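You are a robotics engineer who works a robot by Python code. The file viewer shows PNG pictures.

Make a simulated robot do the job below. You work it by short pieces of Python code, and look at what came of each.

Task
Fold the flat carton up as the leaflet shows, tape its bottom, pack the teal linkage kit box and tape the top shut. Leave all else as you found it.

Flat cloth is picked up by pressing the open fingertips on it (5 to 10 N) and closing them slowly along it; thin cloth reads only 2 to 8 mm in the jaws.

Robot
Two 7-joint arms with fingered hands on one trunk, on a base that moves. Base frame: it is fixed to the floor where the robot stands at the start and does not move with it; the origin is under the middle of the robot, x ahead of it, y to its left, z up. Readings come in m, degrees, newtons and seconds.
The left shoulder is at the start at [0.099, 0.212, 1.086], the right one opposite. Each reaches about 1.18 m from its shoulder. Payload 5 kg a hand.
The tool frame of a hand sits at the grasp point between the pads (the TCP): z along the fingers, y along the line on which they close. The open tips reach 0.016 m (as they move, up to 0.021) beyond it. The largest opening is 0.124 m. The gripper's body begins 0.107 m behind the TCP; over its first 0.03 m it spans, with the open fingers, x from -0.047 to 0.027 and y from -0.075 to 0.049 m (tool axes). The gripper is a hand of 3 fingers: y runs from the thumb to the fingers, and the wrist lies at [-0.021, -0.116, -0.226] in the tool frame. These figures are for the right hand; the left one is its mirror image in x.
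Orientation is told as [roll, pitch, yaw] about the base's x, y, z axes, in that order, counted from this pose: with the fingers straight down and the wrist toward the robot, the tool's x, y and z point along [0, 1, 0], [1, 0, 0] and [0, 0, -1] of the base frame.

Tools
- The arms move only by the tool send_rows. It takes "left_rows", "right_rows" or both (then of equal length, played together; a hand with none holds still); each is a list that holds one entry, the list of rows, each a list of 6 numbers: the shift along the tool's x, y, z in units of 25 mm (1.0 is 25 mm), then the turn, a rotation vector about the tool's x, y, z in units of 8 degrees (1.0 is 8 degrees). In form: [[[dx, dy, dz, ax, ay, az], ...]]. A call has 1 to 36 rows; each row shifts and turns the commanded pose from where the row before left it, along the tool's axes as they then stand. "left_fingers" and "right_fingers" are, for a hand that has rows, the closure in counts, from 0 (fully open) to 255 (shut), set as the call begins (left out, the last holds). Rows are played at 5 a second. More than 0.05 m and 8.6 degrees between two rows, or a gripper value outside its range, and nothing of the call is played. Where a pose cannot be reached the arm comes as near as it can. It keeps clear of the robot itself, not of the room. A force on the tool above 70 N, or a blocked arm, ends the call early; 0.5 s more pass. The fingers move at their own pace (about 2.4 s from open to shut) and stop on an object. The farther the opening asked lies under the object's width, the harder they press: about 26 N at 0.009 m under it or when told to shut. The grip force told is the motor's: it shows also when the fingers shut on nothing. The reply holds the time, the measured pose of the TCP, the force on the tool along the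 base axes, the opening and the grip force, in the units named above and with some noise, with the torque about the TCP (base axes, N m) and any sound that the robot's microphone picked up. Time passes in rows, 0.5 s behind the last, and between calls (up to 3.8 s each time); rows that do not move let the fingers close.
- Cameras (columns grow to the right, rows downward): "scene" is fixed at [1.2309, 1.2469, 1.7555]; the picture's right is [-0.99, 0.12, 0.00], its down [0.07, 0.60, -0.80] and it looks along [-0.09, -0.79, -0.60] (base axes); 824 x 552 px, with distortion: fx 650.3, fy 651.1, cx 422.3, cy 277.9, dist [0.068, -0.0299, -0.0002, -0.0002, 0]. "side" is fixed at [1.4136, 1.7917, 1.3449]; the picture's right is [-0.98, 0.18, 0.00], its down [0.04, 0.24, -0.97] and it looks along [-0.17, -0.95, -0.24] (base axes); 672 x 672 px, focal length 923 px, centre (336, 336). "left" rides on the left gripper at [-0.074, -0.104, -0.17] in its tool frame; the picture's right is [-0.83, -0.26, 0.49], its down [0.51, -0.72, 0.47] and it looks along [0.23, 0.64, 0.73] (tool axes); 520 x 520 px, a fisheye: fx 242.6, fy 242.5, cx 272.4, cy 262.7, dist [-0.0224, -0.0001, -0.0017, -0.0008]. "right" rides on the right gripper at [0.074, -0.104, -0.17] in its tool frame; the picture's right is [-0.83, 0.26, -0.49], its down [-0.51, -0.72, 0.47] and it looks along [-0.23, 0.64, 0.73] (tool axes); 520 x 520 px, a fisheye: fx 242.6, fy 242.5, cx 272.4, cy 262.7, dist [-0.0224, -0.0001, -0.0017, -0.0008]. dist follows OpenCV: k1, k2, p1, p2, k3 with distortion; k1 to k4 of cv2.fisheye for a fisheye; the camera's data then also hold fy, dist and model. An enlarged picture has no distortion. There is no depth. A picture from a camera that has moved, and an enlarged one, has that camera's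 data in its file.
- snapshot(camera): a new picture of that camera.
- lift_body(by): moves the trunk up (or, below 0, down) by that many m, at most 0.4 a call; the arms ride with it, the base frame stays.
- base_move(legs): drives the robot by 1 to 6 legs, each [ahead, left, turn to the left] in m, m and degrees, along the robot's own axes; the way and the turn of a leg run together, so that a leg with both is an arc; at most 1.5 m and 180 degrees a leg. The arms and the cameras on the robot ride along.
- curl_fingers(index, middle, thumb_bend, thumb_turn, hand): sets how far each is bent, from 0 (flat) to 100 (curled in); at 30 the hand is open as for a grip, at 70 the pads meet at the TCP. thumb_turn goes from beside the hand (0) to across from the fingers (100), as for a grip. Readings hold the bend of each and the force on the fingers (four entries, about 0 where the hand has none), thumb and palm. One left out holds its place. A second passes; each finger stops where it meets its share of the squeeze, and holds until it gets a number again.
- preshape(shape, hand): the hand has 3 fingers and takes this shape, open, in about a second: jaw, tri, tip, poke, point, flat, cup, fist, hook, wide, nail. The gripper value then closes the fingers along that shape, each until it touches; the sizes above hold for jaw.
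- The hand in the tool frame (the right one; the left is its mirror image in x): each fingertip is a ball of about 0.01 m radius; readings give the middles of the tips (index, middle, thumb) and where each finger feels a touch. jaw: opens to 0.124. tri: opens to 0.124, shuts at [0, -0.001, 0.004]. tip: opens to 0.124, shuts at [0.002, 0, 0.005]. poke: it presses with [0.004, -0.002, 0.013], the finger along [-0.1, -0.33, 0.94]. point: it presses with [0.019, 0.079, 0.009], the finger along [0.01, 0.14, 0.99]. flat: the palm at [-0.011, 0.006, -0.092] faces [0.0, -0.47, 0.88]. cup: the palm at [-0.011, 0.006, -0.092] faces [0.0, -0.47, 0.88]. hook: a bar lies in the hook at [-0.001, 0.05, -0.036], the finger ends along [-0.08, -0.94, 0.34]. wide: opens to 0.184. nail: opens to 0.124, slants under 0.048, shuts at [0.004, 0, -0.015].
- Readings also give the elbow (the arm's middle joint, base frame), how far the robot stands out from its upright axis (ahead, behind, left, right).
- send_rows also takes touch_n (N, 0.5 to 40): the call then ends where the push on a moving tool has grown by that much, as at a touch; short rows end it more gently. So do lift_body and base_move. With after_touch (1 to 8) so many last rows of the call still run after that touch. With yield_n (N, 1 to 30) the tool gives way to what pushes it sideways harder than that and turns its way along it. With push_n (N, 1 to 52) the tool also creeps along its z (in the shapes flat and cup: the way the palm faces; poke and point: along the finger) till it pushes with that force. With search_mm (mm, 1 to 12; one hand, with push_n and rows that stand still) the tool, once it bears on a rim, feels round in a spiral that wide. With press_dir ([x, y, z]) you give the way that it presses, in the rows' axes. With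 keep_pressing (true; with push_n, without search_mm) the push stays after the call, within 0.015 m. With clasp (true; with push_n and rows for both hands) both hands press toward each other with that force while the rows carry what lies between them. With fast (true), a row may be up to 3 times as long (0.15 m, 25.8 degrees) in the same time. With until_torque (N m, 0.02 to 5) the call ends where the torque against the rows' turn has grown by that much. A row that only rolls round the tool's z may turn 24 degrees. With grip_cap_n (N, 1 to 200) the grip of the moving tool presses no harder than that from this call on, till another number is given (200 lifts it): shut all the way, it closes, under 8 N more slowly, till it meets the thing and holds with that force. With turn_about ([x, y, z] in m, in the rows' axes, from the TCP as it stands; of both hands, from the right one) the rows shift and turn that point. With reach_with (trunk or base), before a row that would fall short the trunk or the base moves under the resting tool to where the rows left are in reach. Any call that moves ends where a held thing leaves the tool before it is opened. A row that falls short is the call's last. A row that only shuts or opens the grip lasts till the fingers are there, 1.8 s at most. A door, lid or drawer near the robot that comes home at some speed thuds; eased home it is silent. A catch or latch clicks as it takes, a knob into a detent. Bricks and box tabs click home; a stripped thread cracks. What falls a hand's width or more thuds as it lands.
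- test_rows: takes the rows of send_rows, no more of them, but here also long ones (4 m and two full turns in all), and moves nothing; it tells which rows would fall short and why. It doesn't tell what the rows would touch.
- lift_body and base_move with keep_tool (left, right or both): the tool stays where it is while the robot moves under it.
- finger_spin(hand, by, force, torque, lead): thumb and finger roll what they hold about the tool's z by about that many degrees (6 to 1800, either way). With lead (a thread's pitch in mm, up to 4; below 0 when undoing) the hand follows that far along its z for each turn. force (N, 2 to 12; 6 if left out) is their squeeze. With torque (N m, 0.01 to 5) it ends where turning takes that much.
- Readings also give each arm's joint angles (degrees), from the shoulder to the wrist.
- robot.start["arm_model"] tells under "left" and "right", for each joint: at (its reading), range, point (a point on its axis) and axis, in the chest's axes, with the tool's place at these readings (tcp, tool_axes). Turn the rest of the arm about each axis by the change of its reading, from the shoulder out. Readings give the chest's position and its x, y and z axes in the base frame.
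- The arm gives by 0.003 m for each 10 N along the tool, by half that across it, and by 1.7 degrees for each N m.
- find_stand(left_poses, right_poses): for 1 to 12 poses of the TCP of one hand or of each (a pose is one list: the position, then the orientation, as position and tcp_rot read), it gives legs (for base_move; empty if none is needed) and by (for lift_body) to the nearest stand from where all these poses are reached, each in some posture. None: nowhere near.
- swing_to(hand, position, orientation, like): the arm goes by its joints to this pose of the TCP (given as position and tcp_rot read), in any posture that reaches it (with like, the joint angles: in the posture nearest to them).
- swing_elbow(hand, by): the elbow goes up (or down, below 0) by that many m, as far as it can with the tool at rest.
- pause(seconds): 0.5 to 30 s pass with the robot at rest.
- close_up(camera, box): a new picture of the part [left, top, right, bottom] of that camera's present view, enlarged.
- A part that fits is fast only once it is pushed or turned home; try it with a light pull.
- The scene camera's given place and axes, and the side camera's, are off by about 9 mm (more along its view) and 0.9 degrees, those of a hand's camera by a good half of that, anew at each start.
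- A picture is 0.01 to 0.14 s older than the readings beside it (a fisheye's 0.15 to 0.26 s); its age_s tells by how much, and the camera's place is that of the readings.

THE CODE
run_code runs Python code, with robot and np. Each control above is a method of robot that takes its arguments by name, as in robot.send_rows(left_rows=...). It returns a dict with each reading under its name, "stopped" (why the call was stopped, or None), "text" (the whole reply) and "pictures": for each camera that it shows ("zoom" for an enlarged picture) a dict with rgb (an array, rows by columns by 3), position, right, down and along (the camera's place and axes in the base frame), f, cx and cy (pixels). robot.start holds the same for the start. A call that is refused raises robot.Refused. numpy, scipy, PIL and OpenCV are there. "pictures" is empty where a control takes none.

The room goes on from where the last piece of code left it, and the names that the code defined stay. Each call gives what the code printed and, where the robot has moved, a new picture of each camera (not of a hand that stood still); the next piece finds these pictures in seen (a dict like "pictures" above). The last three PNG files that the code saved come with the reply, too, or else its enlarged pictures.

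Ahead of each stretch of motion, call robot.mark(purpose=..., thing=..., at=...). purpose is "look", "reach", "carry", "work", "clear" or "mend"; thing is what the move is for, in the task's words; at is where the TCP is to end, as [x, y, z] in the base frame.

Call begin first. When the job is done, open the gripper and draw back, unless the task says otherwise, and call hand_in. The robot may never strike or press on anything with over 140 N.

Request:
begin()

```text
The code runs in /workdir/runs/start0.
time_s: 0.0
left_position: [0.663, -0.041, 1.0836]
left_tcp_rot: [0.1, 0.1, 0.1]
left_force: [-0.3, 0.2, -1.1]
left_moment: [-0.01, 0.01, 0.01]
left_grip_width: 0.1238
left_grasp_force: 0.0
left_shape: jaw
left_bend: [30.0, 30.0, 30.0, 97.0]
left_finger forces: [0.0, 0.1, 0.1, 0.0, 0.0, 0.1]
left_fingertips: [[-0.009, 0.0716, 0.0043], [0.016, 0.0714, 0.0049], [-0.0007, -0.0719, 0.0017]]
left_joint angles: [125.2, 22.8, -59.1, 115.6, 62.0, -115.2, 76.8]
left_elbow: [0.5533, 0.3705, 1.0964]
right_position: [0.4766, -0.5393, 1.0916]
right_tcp_rot: [0.1, 0.0, 0.0]
right_force: [0.6, 0.5, 0.0]
right_moment: [0.0, -0.04, 0.0]
right_grip_width: 0.1234
right_grasp_force: 0.2
right_shape: jaw
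right_bend: [30.0, 30.0, 30.0, 97.0]
right_finger forces: [0.1, 0.0, 0.0, 0.0, 0.0, 0.0]
right_fingertips: [[0.0089, 0.0707, 0.0041], [-0.016, 0.0722, 0.0049], [0.0001, -0.072, 0.0025]]
right_joint angles: [27.6, 73.4, 57.7, 124.5, 86.4, -105.5, 20.9]
right_elbow: [0.1019, -0.6786, 0.9749]
trunk travel left (down, up): [-0.275, 0.288]
robot x, y, heading: [0.0017, 0.0002, -0.0]
stands out: [0.759, 0.297, 0.455, 0.76]
chest position: [0.0819, -0.0006, 1.098]
chest axes: [[0.8074, 0.0, -0.59], [0.0, 1.0, 0.0], [0.59, 0.0, 0.8074]]
at 0 s; pictures: scene, right, left, side
```

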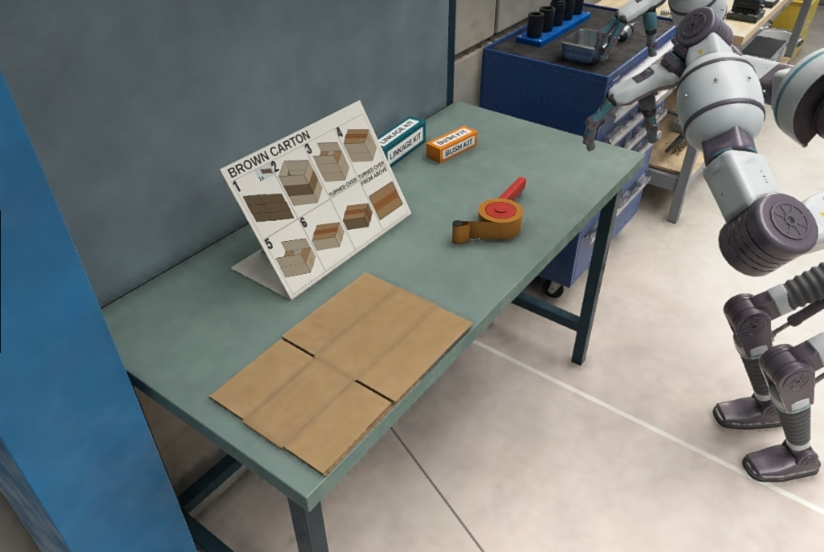

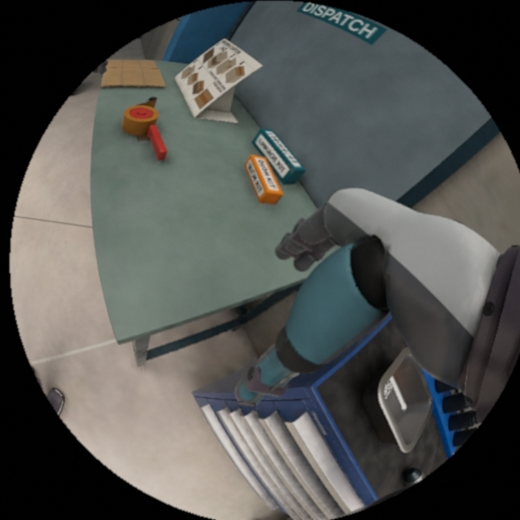

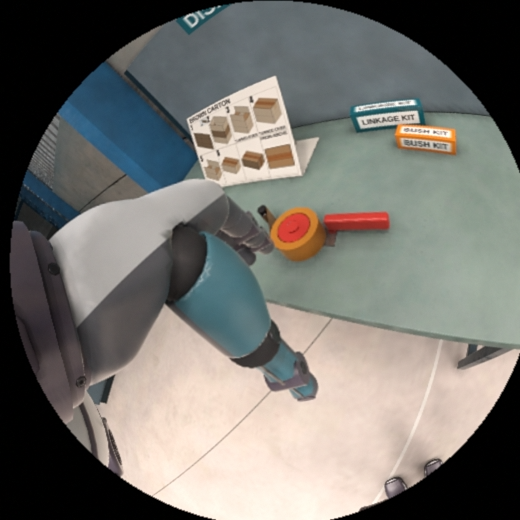

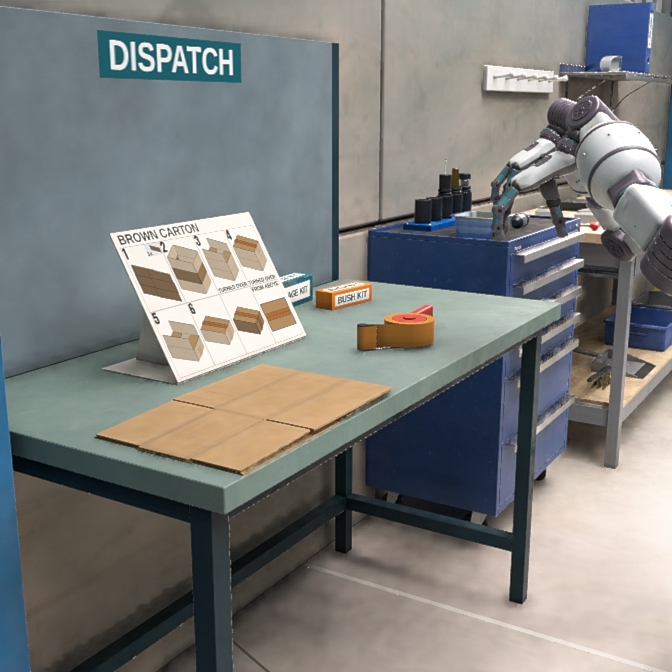

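```python
from PIL import Image
import cv2, json
def save(p,name):
    Image.fromarray(p['rgb']).save(name)
r=robot.close_up(camera='scene',box=[210,90,420,300]); save(r['pictures']['zoom'],'a.png')
r=robot.close_up(camera='side',box=[100,200,310,390]); save(r['pictures']['zoom'],'b.png')
r=robot.close_up(camera='left',box=[180,70,320,200]); save(r['pictures']['zoom'],'c.png')
print(robot.start.keys())
print({k:v for k,v in r['pictures']['zoom'].items() if k!='rgb'}, r['pictures']['zoom']['rgb'].shape)
print(robot.start['arm_model'])
```

```text
dict_keys(['stopped', 'text', 'time_s', 'left_position', 'left_tcp_rot', 'left_force', 'left_moment', 'left_grip_width', 'left_grasp_force', 'left_shape', 'left_bend', 'left_finger forces', 'left_fingertips', 'left_joint angles', 'left_elbow', 'right_position', 'right_tcp_rot', 'right_force', 'right_moment', 'right_grip_width', 'right_grasp_force', 'right_shape', 'right_bend', 'right_finger forces', 'right_fingertips', 'right_joint angles', 'right_elbow', 'trunk travel left (down, up)', 'robot x, y, heading', 'stands out', 'chest position', 'chest axes', 'pictures', 'arm_model'])
{'position': array([ 0.5593, -0.116 ,  1.2544]), 'right': array([-0.2616, -0.8297, -0.4932]), 'down': array([-0.7204,  0.5079, -0.4723]), 'along': array([ 0.6423,  0.2317, -0.7306]), 'f': 599.6, 'cx': 343.9, 'cy': 679.3, 'age_s': 0.16} (520, 520, 3)
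{'left': {'at': [125.17, 22.83, -59.15, 115.65, 61.99, -115.17, 76.79], 'range': [[-66.0, 170.0], [-23.0, 147.0], [-147.0, 147.0], [2.0, 144.0], [-164.0, 164.0], [-115.0, 115.0], [-172.0, 172.0]], 'point': [[0.02, 0.1279, 0.0], [0.02, 0.2117, 0.0], [0.1281, 0.2674, 0.0762], [0.3796, 0.3689, 0.2759], [0.3546, 0.2447, 0.348], [0.2504, -0.02, 0.4444], [0.303, -0.02, 0.4285]], 'axis': [[0.0, -1.0, 0.0], [-0.5761, 0.0, 0.8174], [-0.7534, -0.388, -0.5309], [0.6572, -0.4726, -0.5871], [0.3469, 0.8812, -0.3211], [-0.282, -0.2284, -0.9318], [-0.9571, -0.0002, 0.2898]], 'slides': [False, False, False, False, False, False, False], 'tcp': [0.4769, -0.0413, 0.3306], 'tool_axes': [[-0.0002, 1.0, 0.0002], [0.8074, 0.0, 0.59], [0.59, 0.0002, -0.8074]]}, 'right': {'at': [27.64, 73.37, 57.69, 124.5, 86.43, -105.47, 20.87], 'range': [[-66.0, 170.0], [-23.0, 147.0], [-147.0, 147.0], [2.0, 144.0], [-164.0, 164.0], [-115.0, 115.0], [-172.0, 172.0]], 'point': [[0.02, -0.128, 0.0], [0.02, -0.2117, 0.0], [0.0391, -0.3493, -0.0364], [0.087, -0.6788, -0.0867], [0.0937, -0.6636, 0.0582], [0.0954, -0.5605, 0.3402], [0.148, -0.5605, 0.3243]], 'axis': [[0.0, -1.0, 0.0], [-0.8859, 0.0, -0.4639], [0.1328, -0.9582, -0.2536], [-0.9863, -0.153, 0.0617], [0.0055, 0.3433, 0.9392], [0.1032, -0.9344, 0.341], [0.9571, 0.0, -0.2896]], 'slides': [False, False, False, False, False, False, False], 'tcp': [0.3219, -0.5391, 0.2265], 'tool_axes': [[0.0, 1.0, 0.0], [0.8073, 0.0, 0.5901], [0.5901, 0.0, -0.8073]]}}
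at 0 s; pictures: a.png, b.png, c.png
```

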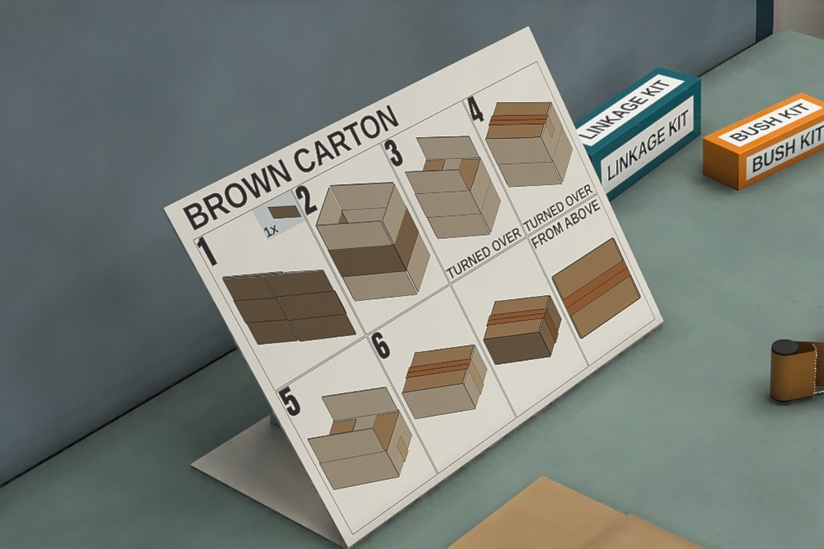

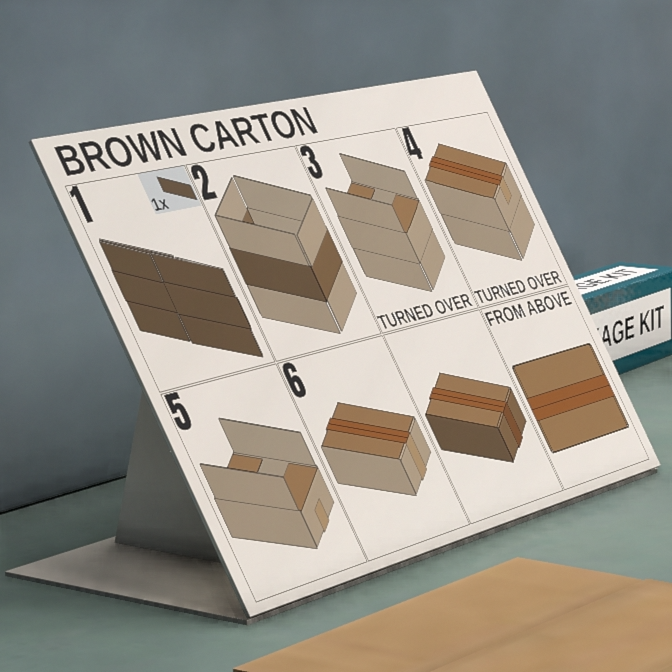

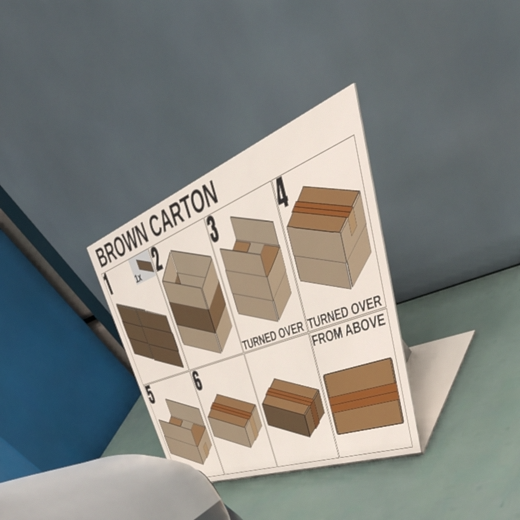

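```python
r=robot.close_up(camera='side',box=[115,235,215,335]); save(r['pictures']['zoom'],'a.png')
r=robot.close_up(camera='side',box=[190,220,290,320]); save(r['pictures']['zoom'],'b.png')
r=robot.close_up(camera='side',box=[160,280,300,380]); save(r['pictures']['zoom'],'c.png')
```

```text
at 0 s; pictures: a.png, b.png, c.png
```

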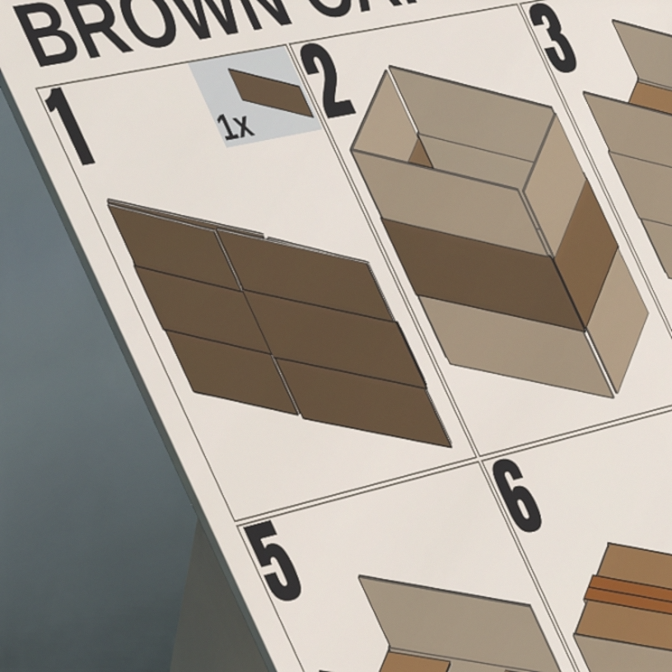

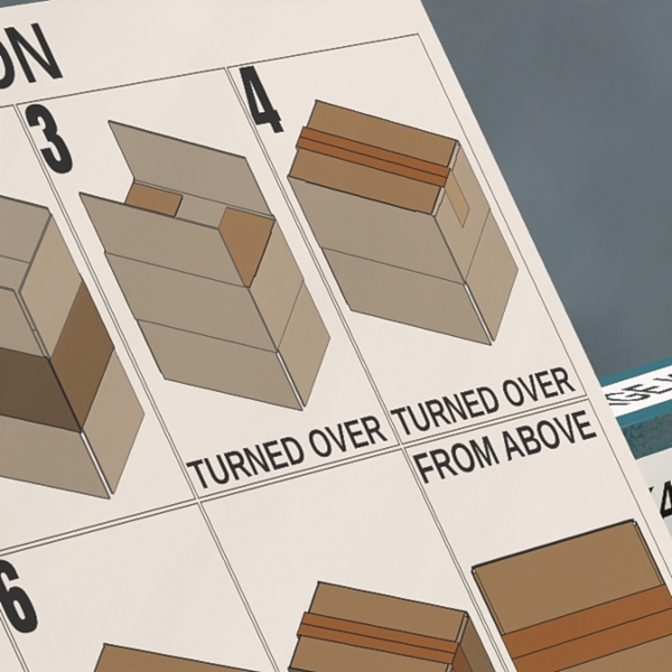

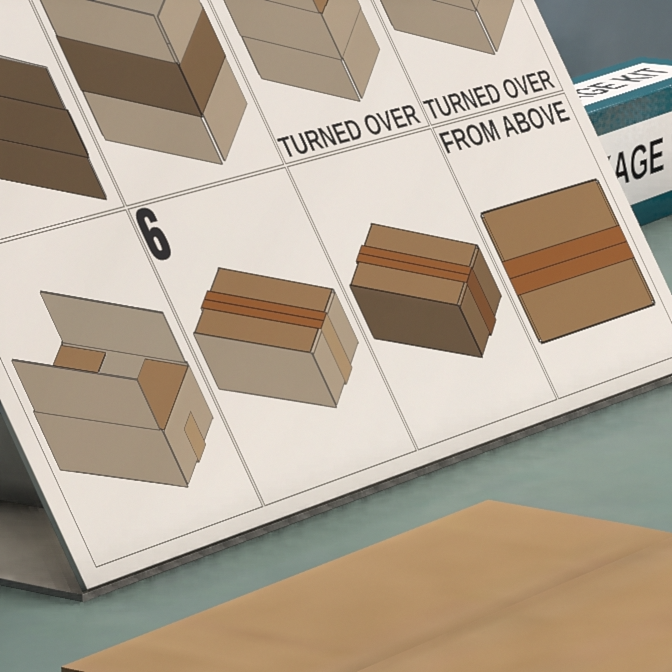

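```python
r=robot.close_up(camera='scene',box=[195,260,485,485]); save(r['pictures']['zoom'],'a.png')
r=robot.close_up(camera='scene',box=[430,165,550,255]); save(r['pictures']['zoom'],'b.png')
r=robot.close_up(camera='side',box=[345,275,450,380]); save(r['pictures']['zoom'],'c.png')
```

```text
at 0 s; pictures: a.png, b.png, c.png
```

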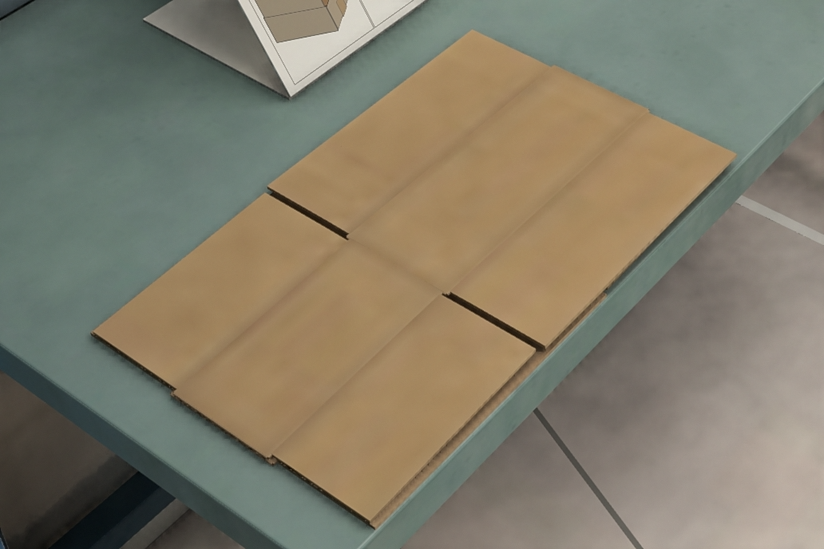

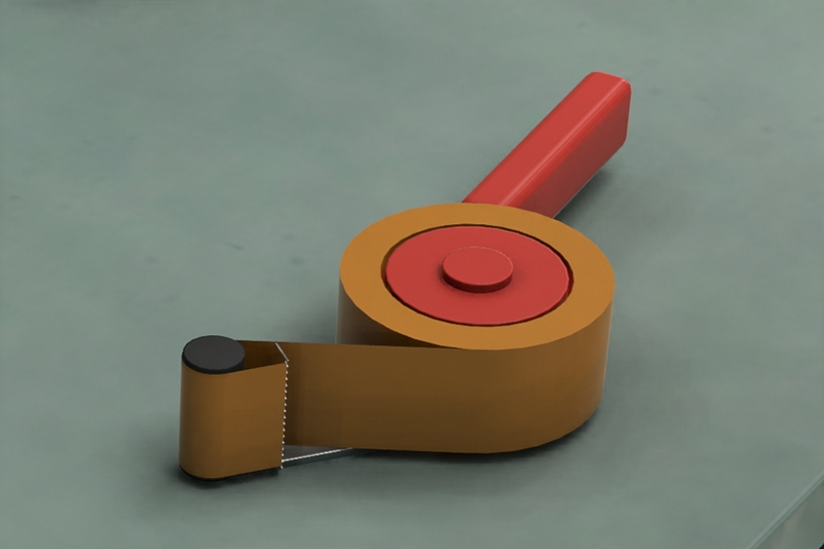

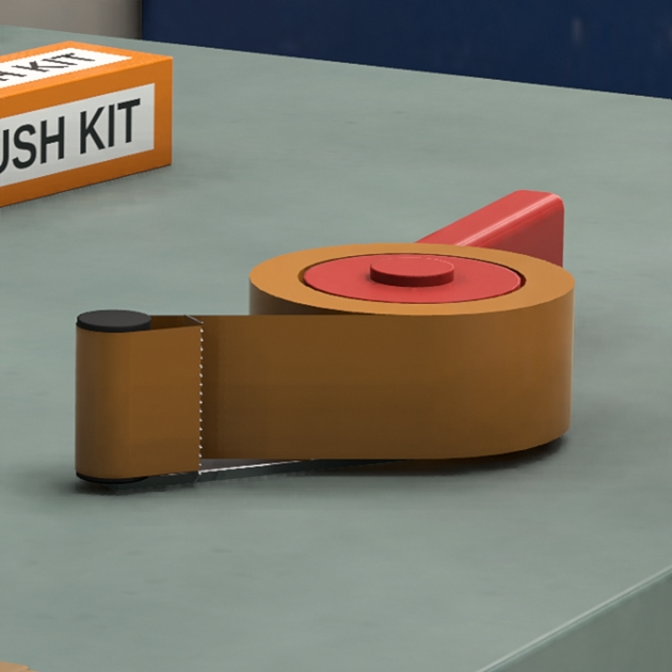

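```python
from scipy.spatial.transform import Rotation as Rot
from scipy.optimize import least_squares
np.set_printoptions(precision=4,suppress=True,linewidth=160)
for k,p in robot.start['pictures'].items():
    print(k,{a:b for a,b in p.items() if a!='rgb'})
def ray(p,u,v):
    f=p['f']; fy=p.get('fy',f)
    if 'dist' in p and p['dist'] is not None and np.any(p['dist']):
        K=np.array([[f,0,p['cx']],[0,fy,p['cy']],[0,0,1.]])
        pt=np.array([[[u,v]]],float)
        if 'fish' in str(p.get('model','')):
            xd=(u-p['cx'])/f; yd=(v-p['cy'])/fy
            td=np.hypot(xd,yd); t=td; k=p['dist']
            for _ in range(20):
                t=td/(1+k[0]*t**2+k[1]*t**4+k[2]*t**6+k[3]*t**8)
            s=np.sin(t)/max(td,1e-9)
            d=np.array(p['right'])*xd*s+np.array(p['down'])*yd*s+np.array(p['along'])*np.cos(t)
            return np.array(p['position'],float),d/np.linalg.norm(d)
        x,y=cv2.undistortPoints(pt,K,np.array(p['dist'],float))[0,0]
    else:
        x=(u-p['cx'])/f; y=(v-p['cy'])/fy
    d=np.array(p['right'])*x+np.array(p['down'])*y+np.array(p['along'])
    return np.array(p['position'],float),d/np.linalg.norm(d)
def proj(p,X):
    X=np.array(X,float)-np.array(p['position'])
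    c=np.array([X@p['right'],X@p['down'],X@p['along']])
    f=p['f']; fy=p.get('fy',f)
    if 'dist' in p and p['dist'] is not None and np.any(p['dist']):
        k=p['dist']
        if 'fish' in str(p.get('model','')):
            r=np.hypot(c[0],c[1]); t=np.arctan2(r,c[2])
            td=t*(1+k[0]*t**2+k[1]*t**4+k[2]*t**6+k[3]*t**8)
            return np.array([p['cx']+f*td*c[0]/r,p['cy']+fy*td*c[1]/r])
        x,y=c[0]/c[2],c[1]/c[2]; r2=x*x+y*y
        s=1+k[0]*r2+k[1]*r2**2+k[4]*r2**3
        xx=x*s+2*k[2]*x*y+k[3]*(r2+2*x*x); yy=y*s+k[2]*(r2+2*y*y)+2*k[3]*x*y
        return np.array([p['cx']+f*xx,p['cy']+fy*yy])
    return np.array([p['cx']+f*c[0]/c[2],p['cy']+fy*c[1]/c[2]])
def onz(p,u,v,z):
    o,d=ray(p,u,v); return o+d*(z-o[2])/d[2]
def tri(*obs):
    A=np.zeros((3,3));b=np.zeros(3);rs=[]
    for p,u,v in obs:
        o,d=ray(p,u,v); M=np.eye(3)-np.outer(d,d); A+=M;b+=M@o; rs.append((o,M))
    X=np.linalg.solve(A,b)
    return X,[round(float(np.linalg.norm(M@(X-o))),4) for o,M in rs]
def zoom(cam,box,name=None):
    p=robot.close_up(camera=cam,box=[int(b) for b in box])['pictures']['zoom']
    if name: save(p,name)
    return p
P0=robot.start['pictures']
z1=zoom('side',[85,350,245,510],'a.png')
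z2=zoom('side',[230,330,400,500],'b.png')
z3=zoom('right',[85,35,205,170],'c.png')
```

```text
scene {'position': array([1.2309, 1.2469, 1.7555]), 'right': array([-0.9932,  0.1167,  0.    ]), 'down': array([ 0.0705,  0.5999, -0.7969]), 'along': array([-0.093 , -0.7915, -0.6041]), 'f': 650.3, 'cx': 422.3, 'cy': 277.9, 'fy': 651.1, 'dist': array([ 0.068 , -0.0299, -0.0002, -0.0002,  0.    ]), 'model': 'radial', 'age_s': 0.018}
right {'position': array([ 0.3711, -0.4659,  1.2609]), 'right': array([ 0.2619, -0.8307,  0.4911]), 'down': array([-0.7213, -0.5066, -0.4722]), 'along': array([ 0.6411, -0.2306, -0.732 ]), 'f': 242.6, 'cx': 272.4, 'cy': 262.7, 'fy': 242.5, 'dist': array([-0.0224, -0.0001, -0.0017, -0.0008]), 'model': 'fisheye', 'age_s': 0.162}
left {'position': array([ 0.5593, -0.116 ,  1.2544]), 'right': array([-0.2616, -0.8297, -0.4932]), 'down': array([-0.7204,  0.5079, -0.4723]), 'along': array([ 0.6423,  0.2317, -0.7306]), 'f': 242.6, 'cx': 272.4, 'cy': 262.7, 'fy': 242.5, 'dist': array([-0.0224, -0.0001, -0.0017, -0.0008]), 'model': 'fisheye', 'age_s': 0.16}
side {'position': array([1.4136, 1.7917, 1.3449]), 'right': array([-0.9839,  0.1786,  0.    ]), 'down': array([ 0.043 ,  0.2367, -0.9706]), 'along': array([-0.1733, -0.955 , -0.2405]), 'f': 923.2, 'cx': 336.0, 'cy': 336.0, 'age_s': 0.044}
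at 0 s; pictures: a.png, b.png, c.png
```

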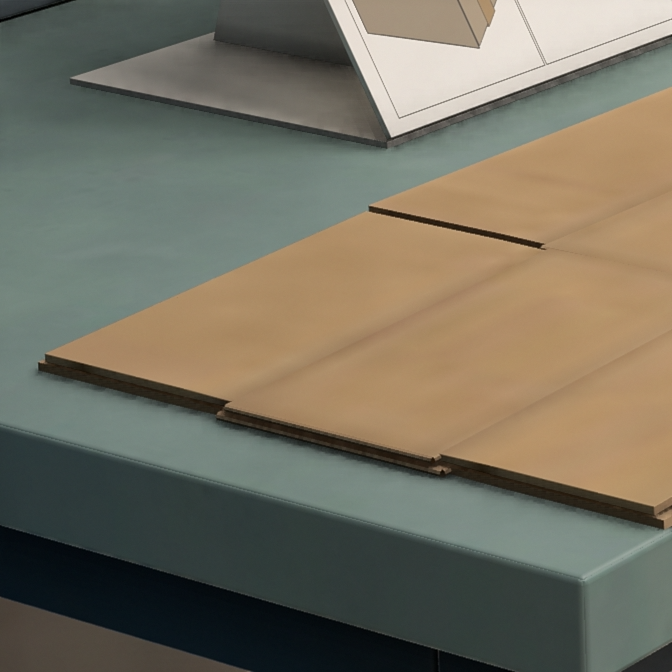

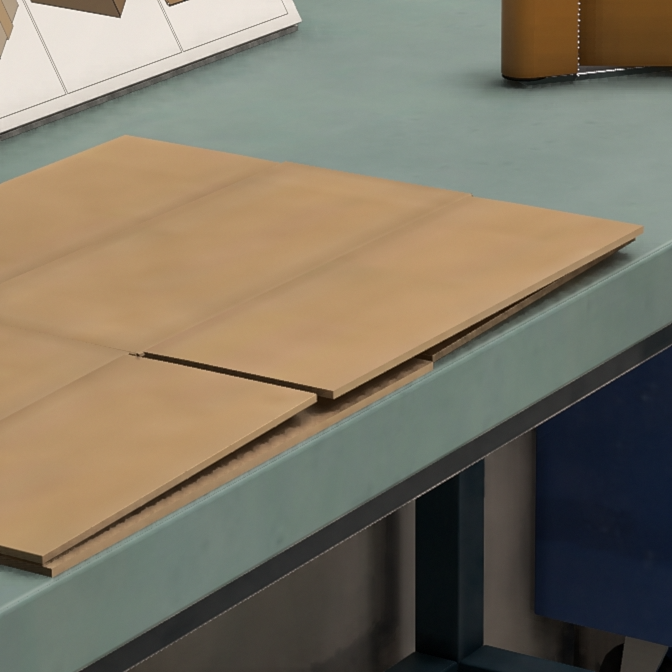

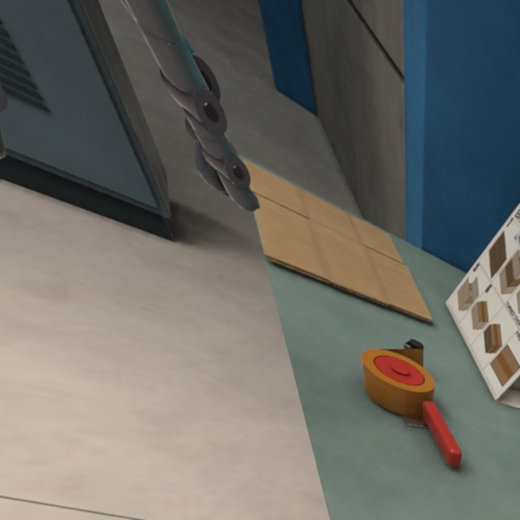

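```python
S,D,L,R=P0['scene'],P0['side'],P0['left'],P0['right']
print('table near corner',tri((S,308,501),(D,223.5,488)))
print('table far corner',tri((S,644,156),(D,560,303),(R,119,341)))
print('carton A',tri((S,210,398),(D,95.5,435)))
print('carton B',tri((S,324,473),(D,241,471)))
print('carton C',tri((S,473,323),(D,392,388)))
print('carton D',tri((S,366,272),(D,262,364)))
z4=zoom('left',[250,180,400,290],'a.png')
z5=zoom('left',[340,85,470,165],'b.png')
z6=zoom('right',[110,85,190,170],'c.png')
```

```text
table near corner (array([1.3476, 0.6059, 0.8367]), [0.0076, 0.0076])
table far corner (array([ 0.4104, -0.4021,  0.8698]), [0.0267, 0.0229, 0.0059])
carton A (array([1.5344, 0.3637, 0.8381]), [0.0079, 0.0079])
carton B (array([1.321 , 0.5598, 0.8414]), [0.0065, 0.0065])
carton C (array([1.0131, 0.2208, 0.8454]), [0.0111, 0.0111])
carton D (array([1.2299, 0.0069, 0.8417]), [0.0111, 0.0111])
at 0 s; pictures: a.png, b.png, c.png
```

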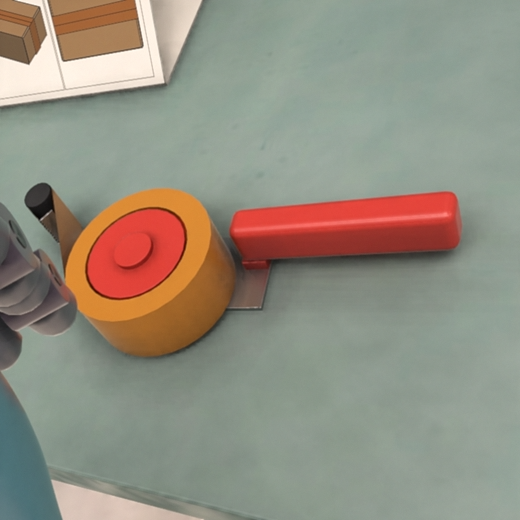

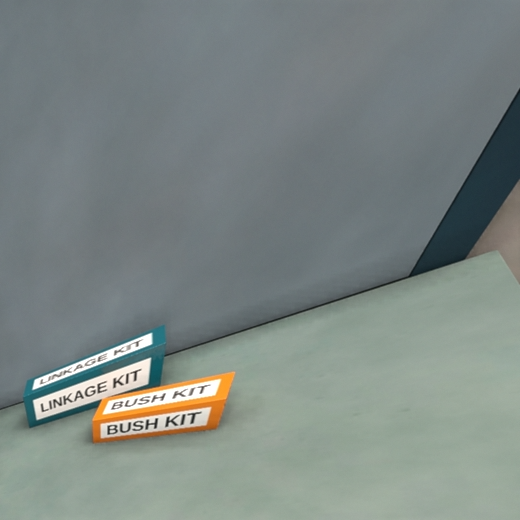

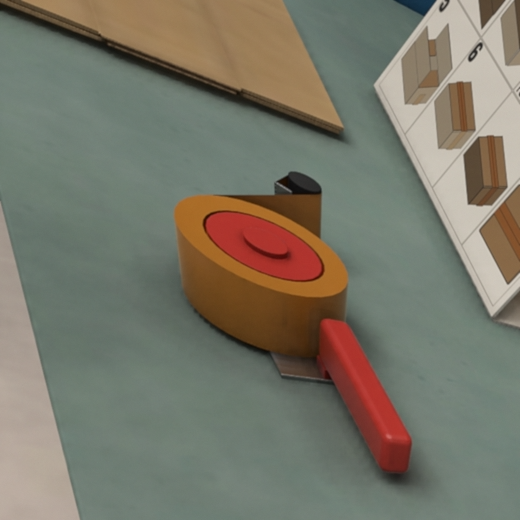

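```python
zs_c=zoom('scene',[195,260,485,485])
zs_l=zoom('scene',[210,90,420,300])
zs_g=zoom('scene',[430,165,550,255])
zd_l=zoom('side',[100,200,310,390])
zd_g=zoom('side',[345,275,450,380])
zl_l=zoom('left',[180,70,320,200])
zs_k=zoom('scene',[370,90,500,180],'a.png')
zd_k=zoom('side',[270,240,390,340],'b.png')
zr_k=zoom('right',[225,115,325,215],'c.png')
```

```text
at 0 s; pictures: a.png, b.png, c.png
```

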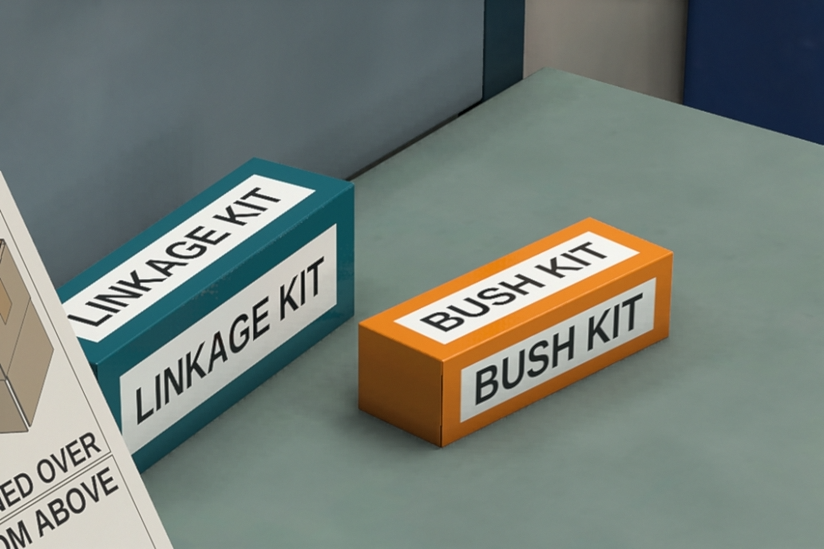

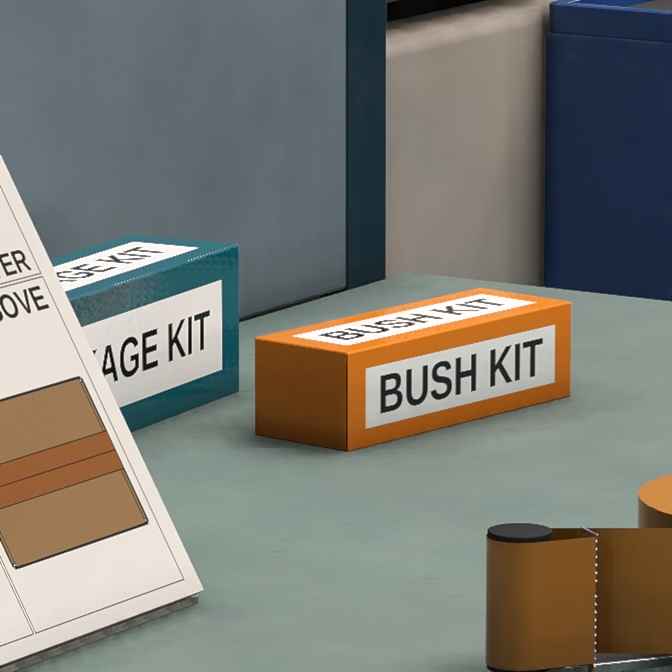

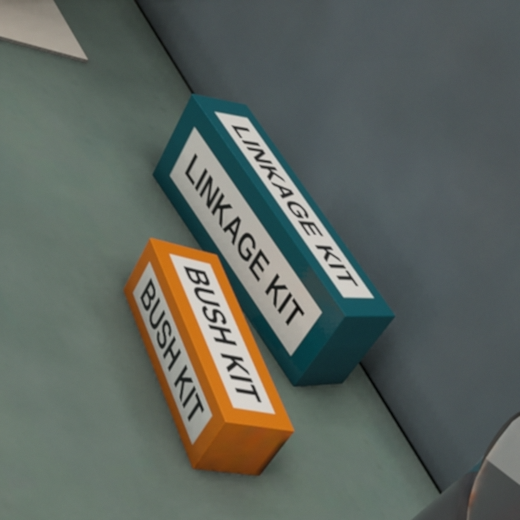

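```python
def Rof(rpy):
    R0=np.array([[0,1,0],[1,0,0],[0,0,-1.]]).T
    return Rot.from_euler('xyz',rpy,degrees=True).as_matrix()@R0
def rpy_of(Rm):
    R0=np.array([[0,1,0],[1,0,0],[0,0,-1.]]).T
    return Rot.from_matrix(Rm@R0.T).as_euler('xyz',degrees=True)
st=robot.start
def tips(r,h):
    Rm=Rof(r[h+'_tcp_rot']); return np.array(r[h+'_position'])+np.array(r[h+'_fingertips'])@Rm.T
def overlay(p,pts,name,col=(255,0,0),lines=None,scale=1):
    im=p['rgb'].copy()
    if scale!=1: im=cv2.resize(im,None,fx=scale,fy=scale,interpolation=cv2.INTER_CUBIC)
    for X in pts:
        u,v=(proj(p,X)+0.5)*scale-0.5
        if abs(u)<1e4 and abs(v)<1e4: cv2.circle(im,(int(round(u)),int(round(v))),3,col,1)
    for a,b in (lines or []):
        q=[(proj(p,np.array(a)*(1-t)+np.array(b)*t)+0.5)*scale-0.5 for t in np.linspace(0,1,12)]
        cv2.polylines(im,[np.round(q).astype(np.int32)],False,(0,255,255),1)
    Image.fromarray(im).save(name)
zs_h=zoom('scene',[565,0,715,160]); zd_h=zoom('side',[475,120,615,260])
T=np.vstack([tips(st,'left'),tips(st,'right')])
overlay(zs_h,T,'a.png'); overlay(zd_h,T,'b.png')
print(T,[proj(zs_h,x) for x in T],[proj(zd_h,x) for x in T])
zr_l=zoom('right',[165,30,275,135],'c.png')
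```

```text
[[ 0.7346 -0.0499  1.0792]
 [ 0.7344 -0.0249  1.0786]
 [ 0.5911 -0.0418  1.082 ]
 [ 0.5473 -0.5304  1.0875]
 [ 0.5488 -0.5553  1.0867]
 [ 0.4046 -0.5392  1.0891]] [array([186.0658, 534.733 ]), array([197.9136, 553.0752]), array([402.9756, 524.6644]), array([233.7044, 249.9111]), array([222.3989, 240.4314]), array([396.3348, 237.2042])] [array([107.347 , 563.6813]), array([127.8043, 572.7359]), array([423.814 , 551.7116]), array([130.9333, 422.0545]), array([112.5189, 418.949 ]), array([370.1436, 412.6728])]
at 0 s; pictures: a.png, b.png, c.png
```

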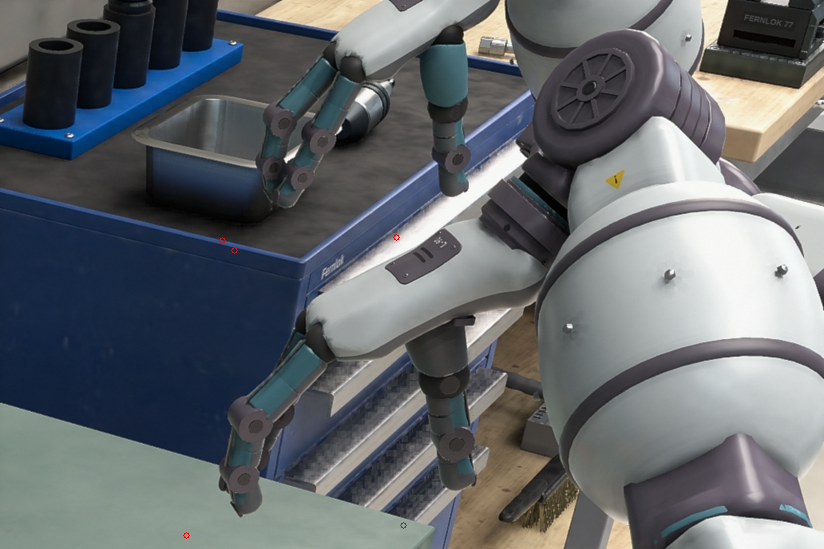

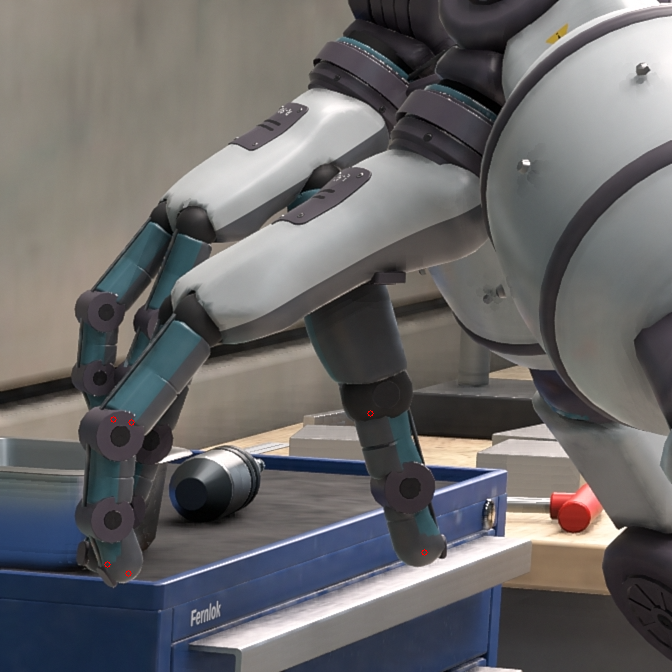

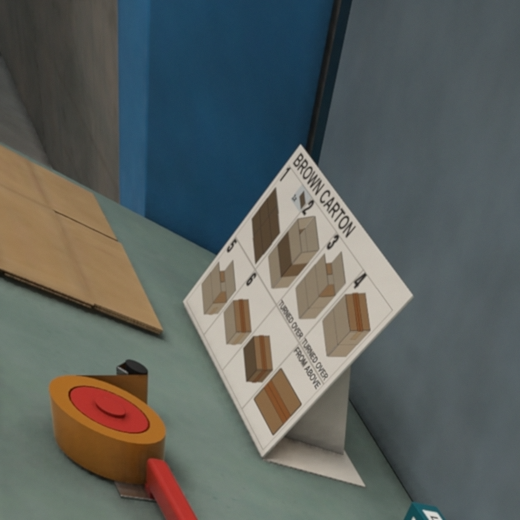

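```python
camof={}
for nm,c in dict(zs_c='scene',zs_l='scene',zs_g='scene',zs_k='scene',zs_h='scene',z1='side',z2='side',zd_l='side',zd_g='side',zd_k='side',zd_h='side',zl_l='left',z4='left',z5='left',z3='right',z6='right',zr_k='right',zr_l='right',S='scene',D='side',L='left',R='right').items(): camof[nm]=c
OBS={
'lTL':[('zs_l',164,209),('zd_l',32,139),('zl_l',87,247),('zr_l',301,145)],
'lTR':[('zs_l',528,27),('zd_l',476,71),('zl_l',355,83),('zr_l',413,295)],
'lBR':[('zs_l',663,321),('zd_l',659,466),('zl_l',422,451),('zr_l',263,456),('zd_k',203,590),('z4',164,84)],
'lBL':[('zs_l',349,546),('zd_l',252,616),('zr_l',183,301),('z1',391,137)],
'lbR':[('zl_l',475,330),('zr_l',365,485),('zr_k',87,58)],
'lbL':[('zs_l',191,465),('zd_l',5,573),('z1',70,78)],
'bTFL':[('zs_k',443,360),('zd_k',349,352),('z5',92,418),('zr_k',151,238)],
'bTFR':[('zs_k',673,252),('zd_k',571,301),('zr_k',224,423)],
'bTBL':[('zs_k',359,322),('zd_k',255,338),('z5',102,398),('zr_k',216,254)],
'bTBR':[('zs_k',591,217),('zd_k',483,288),('z5',235,372),('zr_k',293,432)],
'bBFL':[('zs_k',442,446),('zd_k',348,450),('z5',93,442),('zr_k',124,290)],
'bBFR':[('zs_k',668,336),('zd_k',569,396),('z5',217,428),('zr_k',194,467)],
'tTFR':[('zs_k',354,182),('zd_k',238,245),('z5',165,343),('zr_k',345,315)],
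'tTBR':[('zs_k',254,157),('zd_k',137,235),('z5',165,325),('zr_k',394,316)],
'tBFR':[('zs_k',354,315),('zd_k',239,392),('z5',160,385),('zr_k',295,385)],
'tTFL':[('zs_k',98,365),('z5',24,397),('zr_k',193,94)],
'tTBL':[('z5',28,381),('zr_k',245,104)],
'tBFL':[('z5',28,428),('zr_k',153,174)],
'tabBR':[('zs_k',549,67),('zd_k',409,273),('z5',498,251)],
'tabFL':[('S',308,501),('z1',583,580)],
'tabFR':[('S',644.5,155),('D',560,303),('R',118.5,341)],
'hub':[('zs_g',478,266),('zd_g',412,268),('z4',132,248),('z6',265,237)],
'roller':[('zs_g',213,352),('zd_g',114,319),('z4',38,196),('z6',305,182)],
'cD':[('zs_c',472,30),('z2',126,136),('z6',344,129),('zr_l',162,331)],
'cA':[('zs_c',91,333),('z1',45,355)],
'cB':[('zs_c',371,522),('z1',656,509),('z2',43,554)],
'cC':[('zs_c',736,155),('z2',643,226)],
'cLl':[('zs_c',267,188),('z1',369,207)],
'cLi':[('zs_c',349,235),('z1',545,244)],
'cRl':[('zs_c',543,346),('z2',332,391)],
'cRi':[('zs_c',450,292),('z2',142,352)],
'cRs':[('zs_c',535,350),('z2',317,397)],
'cw1':[('zs_c',171,393),('z1',224,406)],
'cw2':[('zs_c',268,458),('z1',434,459)],
'cw3':[('zs_c',555,65),('z2',287,162)],
'cw4':[('zs_c',650,110),('z2',473,194)],
}
KN=[(T[2],'zs_h',458,476),(T[2],'zd_h',420,547),(T[1],'zs_h',246,500),(T[1],'zd_h',125,567),(T[5],'zs_h',453,183),(T[3],'zs_h',283,195)]
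cams=['scene','side','left','right']
def corr(p,d):
    q=dict(p); Rm=Rot.from_rotvec(d[3:]).as_matrix()
    q['position']=np.array(p['position'])+d[:3]
    for k in('right','down','along'): q[k]=Rm@np.array(p[k])
    return q
names=list(OBS); X0=np.array([tri(*[(globals()[z],u,v) for z,u,v in OBS[n]])[0] for n in names])
ontab=['bBFL','bBFR','tBFR','tBFL','tabBR','tabFL','tabFR']
def res(x):
    d={c:x[6*i:6*i+6] for i,c in enumerate(cams)}; zt=x[24]; X=x[25:].reshape(-1,3); r=[]
    pc={z:corr(globals()[z],d[c]) for z,c in camof.items()}
    for n,Xn in zip(names,X):
        for z,u,v in OBS[n]: r+=list((proj(pc[z],Xn)-[u,v])/(1.5 if len(z)>1 else 1.0))
        if n in ontab: r.append((Xn[2]-zt)/0.002)
    for Xn,z,u,v in KN: r+=list((proj(pc[z],Xn)-[u,v])/4)
    for c in cams:
        s=1 if c in('scene','side') else 0.55
        r+=list(d[c][:3]/(0.007*s))+list(d[c][3:]/np.radians(0.6*s))
    return np.array(r)
sol=least_squares(res,np.r_[np.zeros(24),0.84,X0.ravel()],loss='soft_l1')
x=sol.x; DC={c:x[6*i:6*i+6] for i,c in enumerate(cams)}; ZT=x[24]; PT=dict(zip(names,x[25:].reshape(-1,3)))
print(sol.cost,len(sol.fun),np.abs(sol.fun).max(),ZT)
for c in cams: print(c,DC[c][:3],np.degrees(DC[c][3:]))
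for n in names: print(n,PT[n])
```

```text
29.580770663292583 265 2.4993383330918975 0.8508329115886911
scene [ 0.0015 -0.0022 -0.0096] [ 0.9921 -0.256   1.0368]
side [ 0.004  -0.0003 -0.0022] [ 0.0838  0.191  -0.1469]
left [ 0.0004  0.0096 -0.0017] [0.1589 0.16   0.062 ]
right [ 0.002  -0.0032  0.0005] [-0.2778 -0.3274 -0.12  ]
lTL [1.5182 0.0613 1.1154]
lTR [ 1.2363 -0.2494  1.1156]
lBR [ 1.1249 -0.1482  0.8561]
lBL [1.4064 0.1621 0.8557]
lbR [ 1.2642 -0.2769  0.855 ]
lbL [1.5497 0.0322 0.8518]
bTFL [ 1.0201 -0.4098  0.8959]
bTFR [ 0.897  -0.5101  0.8954]
bTBL [ 1.0549 -0.4509  0.8957]
bTBR [ 0.9303 -0.5517  0.8955]
bBFL [ 1.0201 -0.4099  0.8516]
bBFR [ 0.8975 -0.5102  0.8514]
tTFR [ 1.0472 -0.5477  0.9206]
tTBR [ 1.0909 -0.582   0.9204]
tBFR [ 1.0471 -0.5486  0.8511]
tTFL [ 1.1794 -0.3743  0.9198]
tTBL [ 1.2218 -0.4078  0.9209]
tBFL [ 1.1829 -0.3737  0.8501]
tabBR [ 0.9093 -0.8402  0.8497]
tabFL [1.3558 0.6463 0.8517]
tabFR [ 0.4228 -0.4024  0.8502]
hub [ 0.9158 -0.063   0.9091]
roller [ 1.0269 -0.0167  0.9065]
cD [1.2474 0.094  0.8631]
cA [1.5352 0.422  0.8575]
cB [1.3296 0.6057 0.858 ]
cC [1.0378 0.2869 0.8655]
cLl [1.4175 0.2856 0.8637]
cLi [1.3508 0.3459 0.8641]
cRl [1.2076 0.4739 0.8646]
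cRi [1.2743 0.4132 0.8637]
cRs [1.2137 0.4757 0.8632]
cw1 [1.4704 0.4838 0.8568]
cw2 [1.3994 0.5467 0.8566]
cw3 [1.1772 0.1521 0.8633]
cw4 [1.1016 0.222  0.8644]
at 0 s; pictures: none, as the robot has not moved
```

```python
e=PT['tabFL']-PT['tabFR']; e[2]=0; e/=np.linalg.norm(e)
RW=np.array([[e[1],-e[0],0],e,[0,0,1]]).T   # columns: table X (inward), Y (left), Z
OW=(PT['tabFL']+PT['tabFR'])/2; OW[2]=ZT
HEAD=np.degrees(np.arctan2(RW[1,0],RW[0,0])); print(HEAD,OW)
toW=lambda X:(np.array(X,float)-OW)@RW
toB=lambda X:np.array(X,float)@RW.T+OW
for n in names: print(n,toW(PT[n]))
print('robot',toW([0,0,0]),'L',toW(st['left_position']),'R',toW(st['right_position']))
def camW(p,cam):
    q=corr(p,DC[cam]) if cam in DC else dict(p)
    q['position']=toW(q['position'])
    for k in('right','down','along'): q[k]=np.array(q[k])@RW
    return q
def projN(p,X):
    X=np.array(X,float)-np.array(p['position'])
    c=np.stack([X@p['right'],X@p['down'],X@p['along']],-1)
    f=p['f']; fy=p.get('fy',f)
    if 'dist' in p and p['dist'] is not None and np.any(p['dist']):
        k=p['dist']
        if 'fish' in str(p.get('model','')):
            r=np.hypot(c[...,0],c[...,1]); t=np.arctan2(r,c[...,2])
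            td=t*(1+k[0]*t**2+k[1]*t**4+k[2]*t**6+k[3]*t**8)
            return np.stack([p['cx']+f*td*c[...,0]/r,p['cy']+fy*td*c[...,1]/r],-1)
        x,y=c[...,0]/c[...,2],c[...,1]/c[...,2]; r2=x*x+y*y
        s=1+k[0]*r2+k[1]*r2**2
        return np.stack([p['cx']+f*x*s,p['cy']+fy*y*s],-1)
    return np.stack([p['cx']+f*c[...,0]/c[...,2],p['cy']+fy*c[...,1]/c[...,2]],-1)
def topview(q,xr,yr,z,res_,name,grid=0.05):
    xs=np.arange(xr[1],xr[0],-res_); ys=np.arange(yr[1],yr[0],-res_)
    G=np.stack([*np.meshgrid(xs,ys,indexing='ij'),np.full((len(xs),len(ys)),z)],-1)
    uv=projN(q,G).astype(np.float32)
    im=cv2.remap(q['rgb'],uv[...,0],uv[...,1],cv2.INTER_CUBIC)
    for gx in np.arange(np.ceil(xr[0]/grid)*grid,xr[1],grid):
        r=int(round((xr[1]-gx)/res_)); im[min(r,len(xs)-1),::4]=255; cv2.putText(im,'%.2f'%gx,(2,r-2),0,0.4,(255,255,0),1)
    for gy in np.arange(np.ceil(yr[0]/grid)*grid,yr[1],grid):
        c=int(round((yr[1]-gy)/res_)); im[::4,min(c,len(ys)-1)]=255; cv2.putText(im,'%.2f'%gy,(c+2,12),0,0.4,(255,255,0),1)
    Image.fromarray(im).save(name)
topview(camW(S,'scene'),(-0.2,0.75),(-0.8,0.8),0,0.0015,'a.png',0.1)
topview(camW(zs_g,'scene'),(0.05,0.26),(-0.35,0.03),0.054,0.0004,'b.png',0.02)
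topview(camW(z4,'left'),(0.05,0.26),(-0.35,0.03),0.054,0.0004,'c.png',0.02)
```

```text
-41.66044497596214 [0.8893 0.1219 0.8508]
lTL [0.5102 0.3728 0.2646]
lTR [ 0.5061 -0.0468  0.2648]
lBR [ 0.3556 -0.0452  0.0053]
lBL [0.3597 0.3738 0.0049]
lbR [ 0.5452 -0.0488  0.0041]
lbL [0.553  0.3719 0.001 ]
bTFL [ 0.4512 -0.3103  0.045 ]
bTFR [ 0.4259 -0.4671  0.0446]
bTBL [ 0.5045 -0.3179  0.0449]
bTBR [ 0.4785 -0.476   0.0447]
bBFL [ 0.4513 -0.3104  0.0008]
bBFR [ 0.4263 -0.4668  0.0006]
tTFR [ 0.5631 -0.3953  0.0697]
tTBR [ 0.6185 -0.3919  0.0696]
tBFR [ 0.5636 -0.3961  0.0002]
tTFL [ 0.5466 -0.1779  0.069 ]
tTBL [ 0.6006 -0.1748  0.0701]
tBFL [ 0.5488 -0.1751 -0.0007]
tabBR [ 0.6545 -0.7055 -0.0012]
tabFL [-0.      0.7018  0.0008]
tabFR [ 0.     -0.7018 -0.0007]
hub [ 0.1427 -0.1205  0.0583]
roller [ 0.195  -0.0121  0.0557]
cD [0.2861 0.2171 0.0122]
cA [0.2831 0.6535 0.0066]
cB [0.0074 0.6541 0.0072]
cC [0.0013 0.222  0.0146]
cLl [0.2858 0.4734 0.0128]
cLi [0.1959 0.4741 0.0133]
cRl [0.0038 0.4745 0.0138]
cRi [0.094  0.4735 0.0129]
cRs [0.0072 0.4799 0.0124]
cw1 [0.1936 0.6566 0.0059]
cw2 [0.0988 0.6565 0.0058]
cw3 [0.1951 0.2139 0.0125]
cw4 [0.0921 0.2159 0.0135]
robot [-0.5833 -0.6822 -0.8508] L [-0.0607 -0.2722  0.2328] R [ 0.1312 -0.7683  0.2408]
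at 0 s; pictures: a.png, b.png, c.png
```

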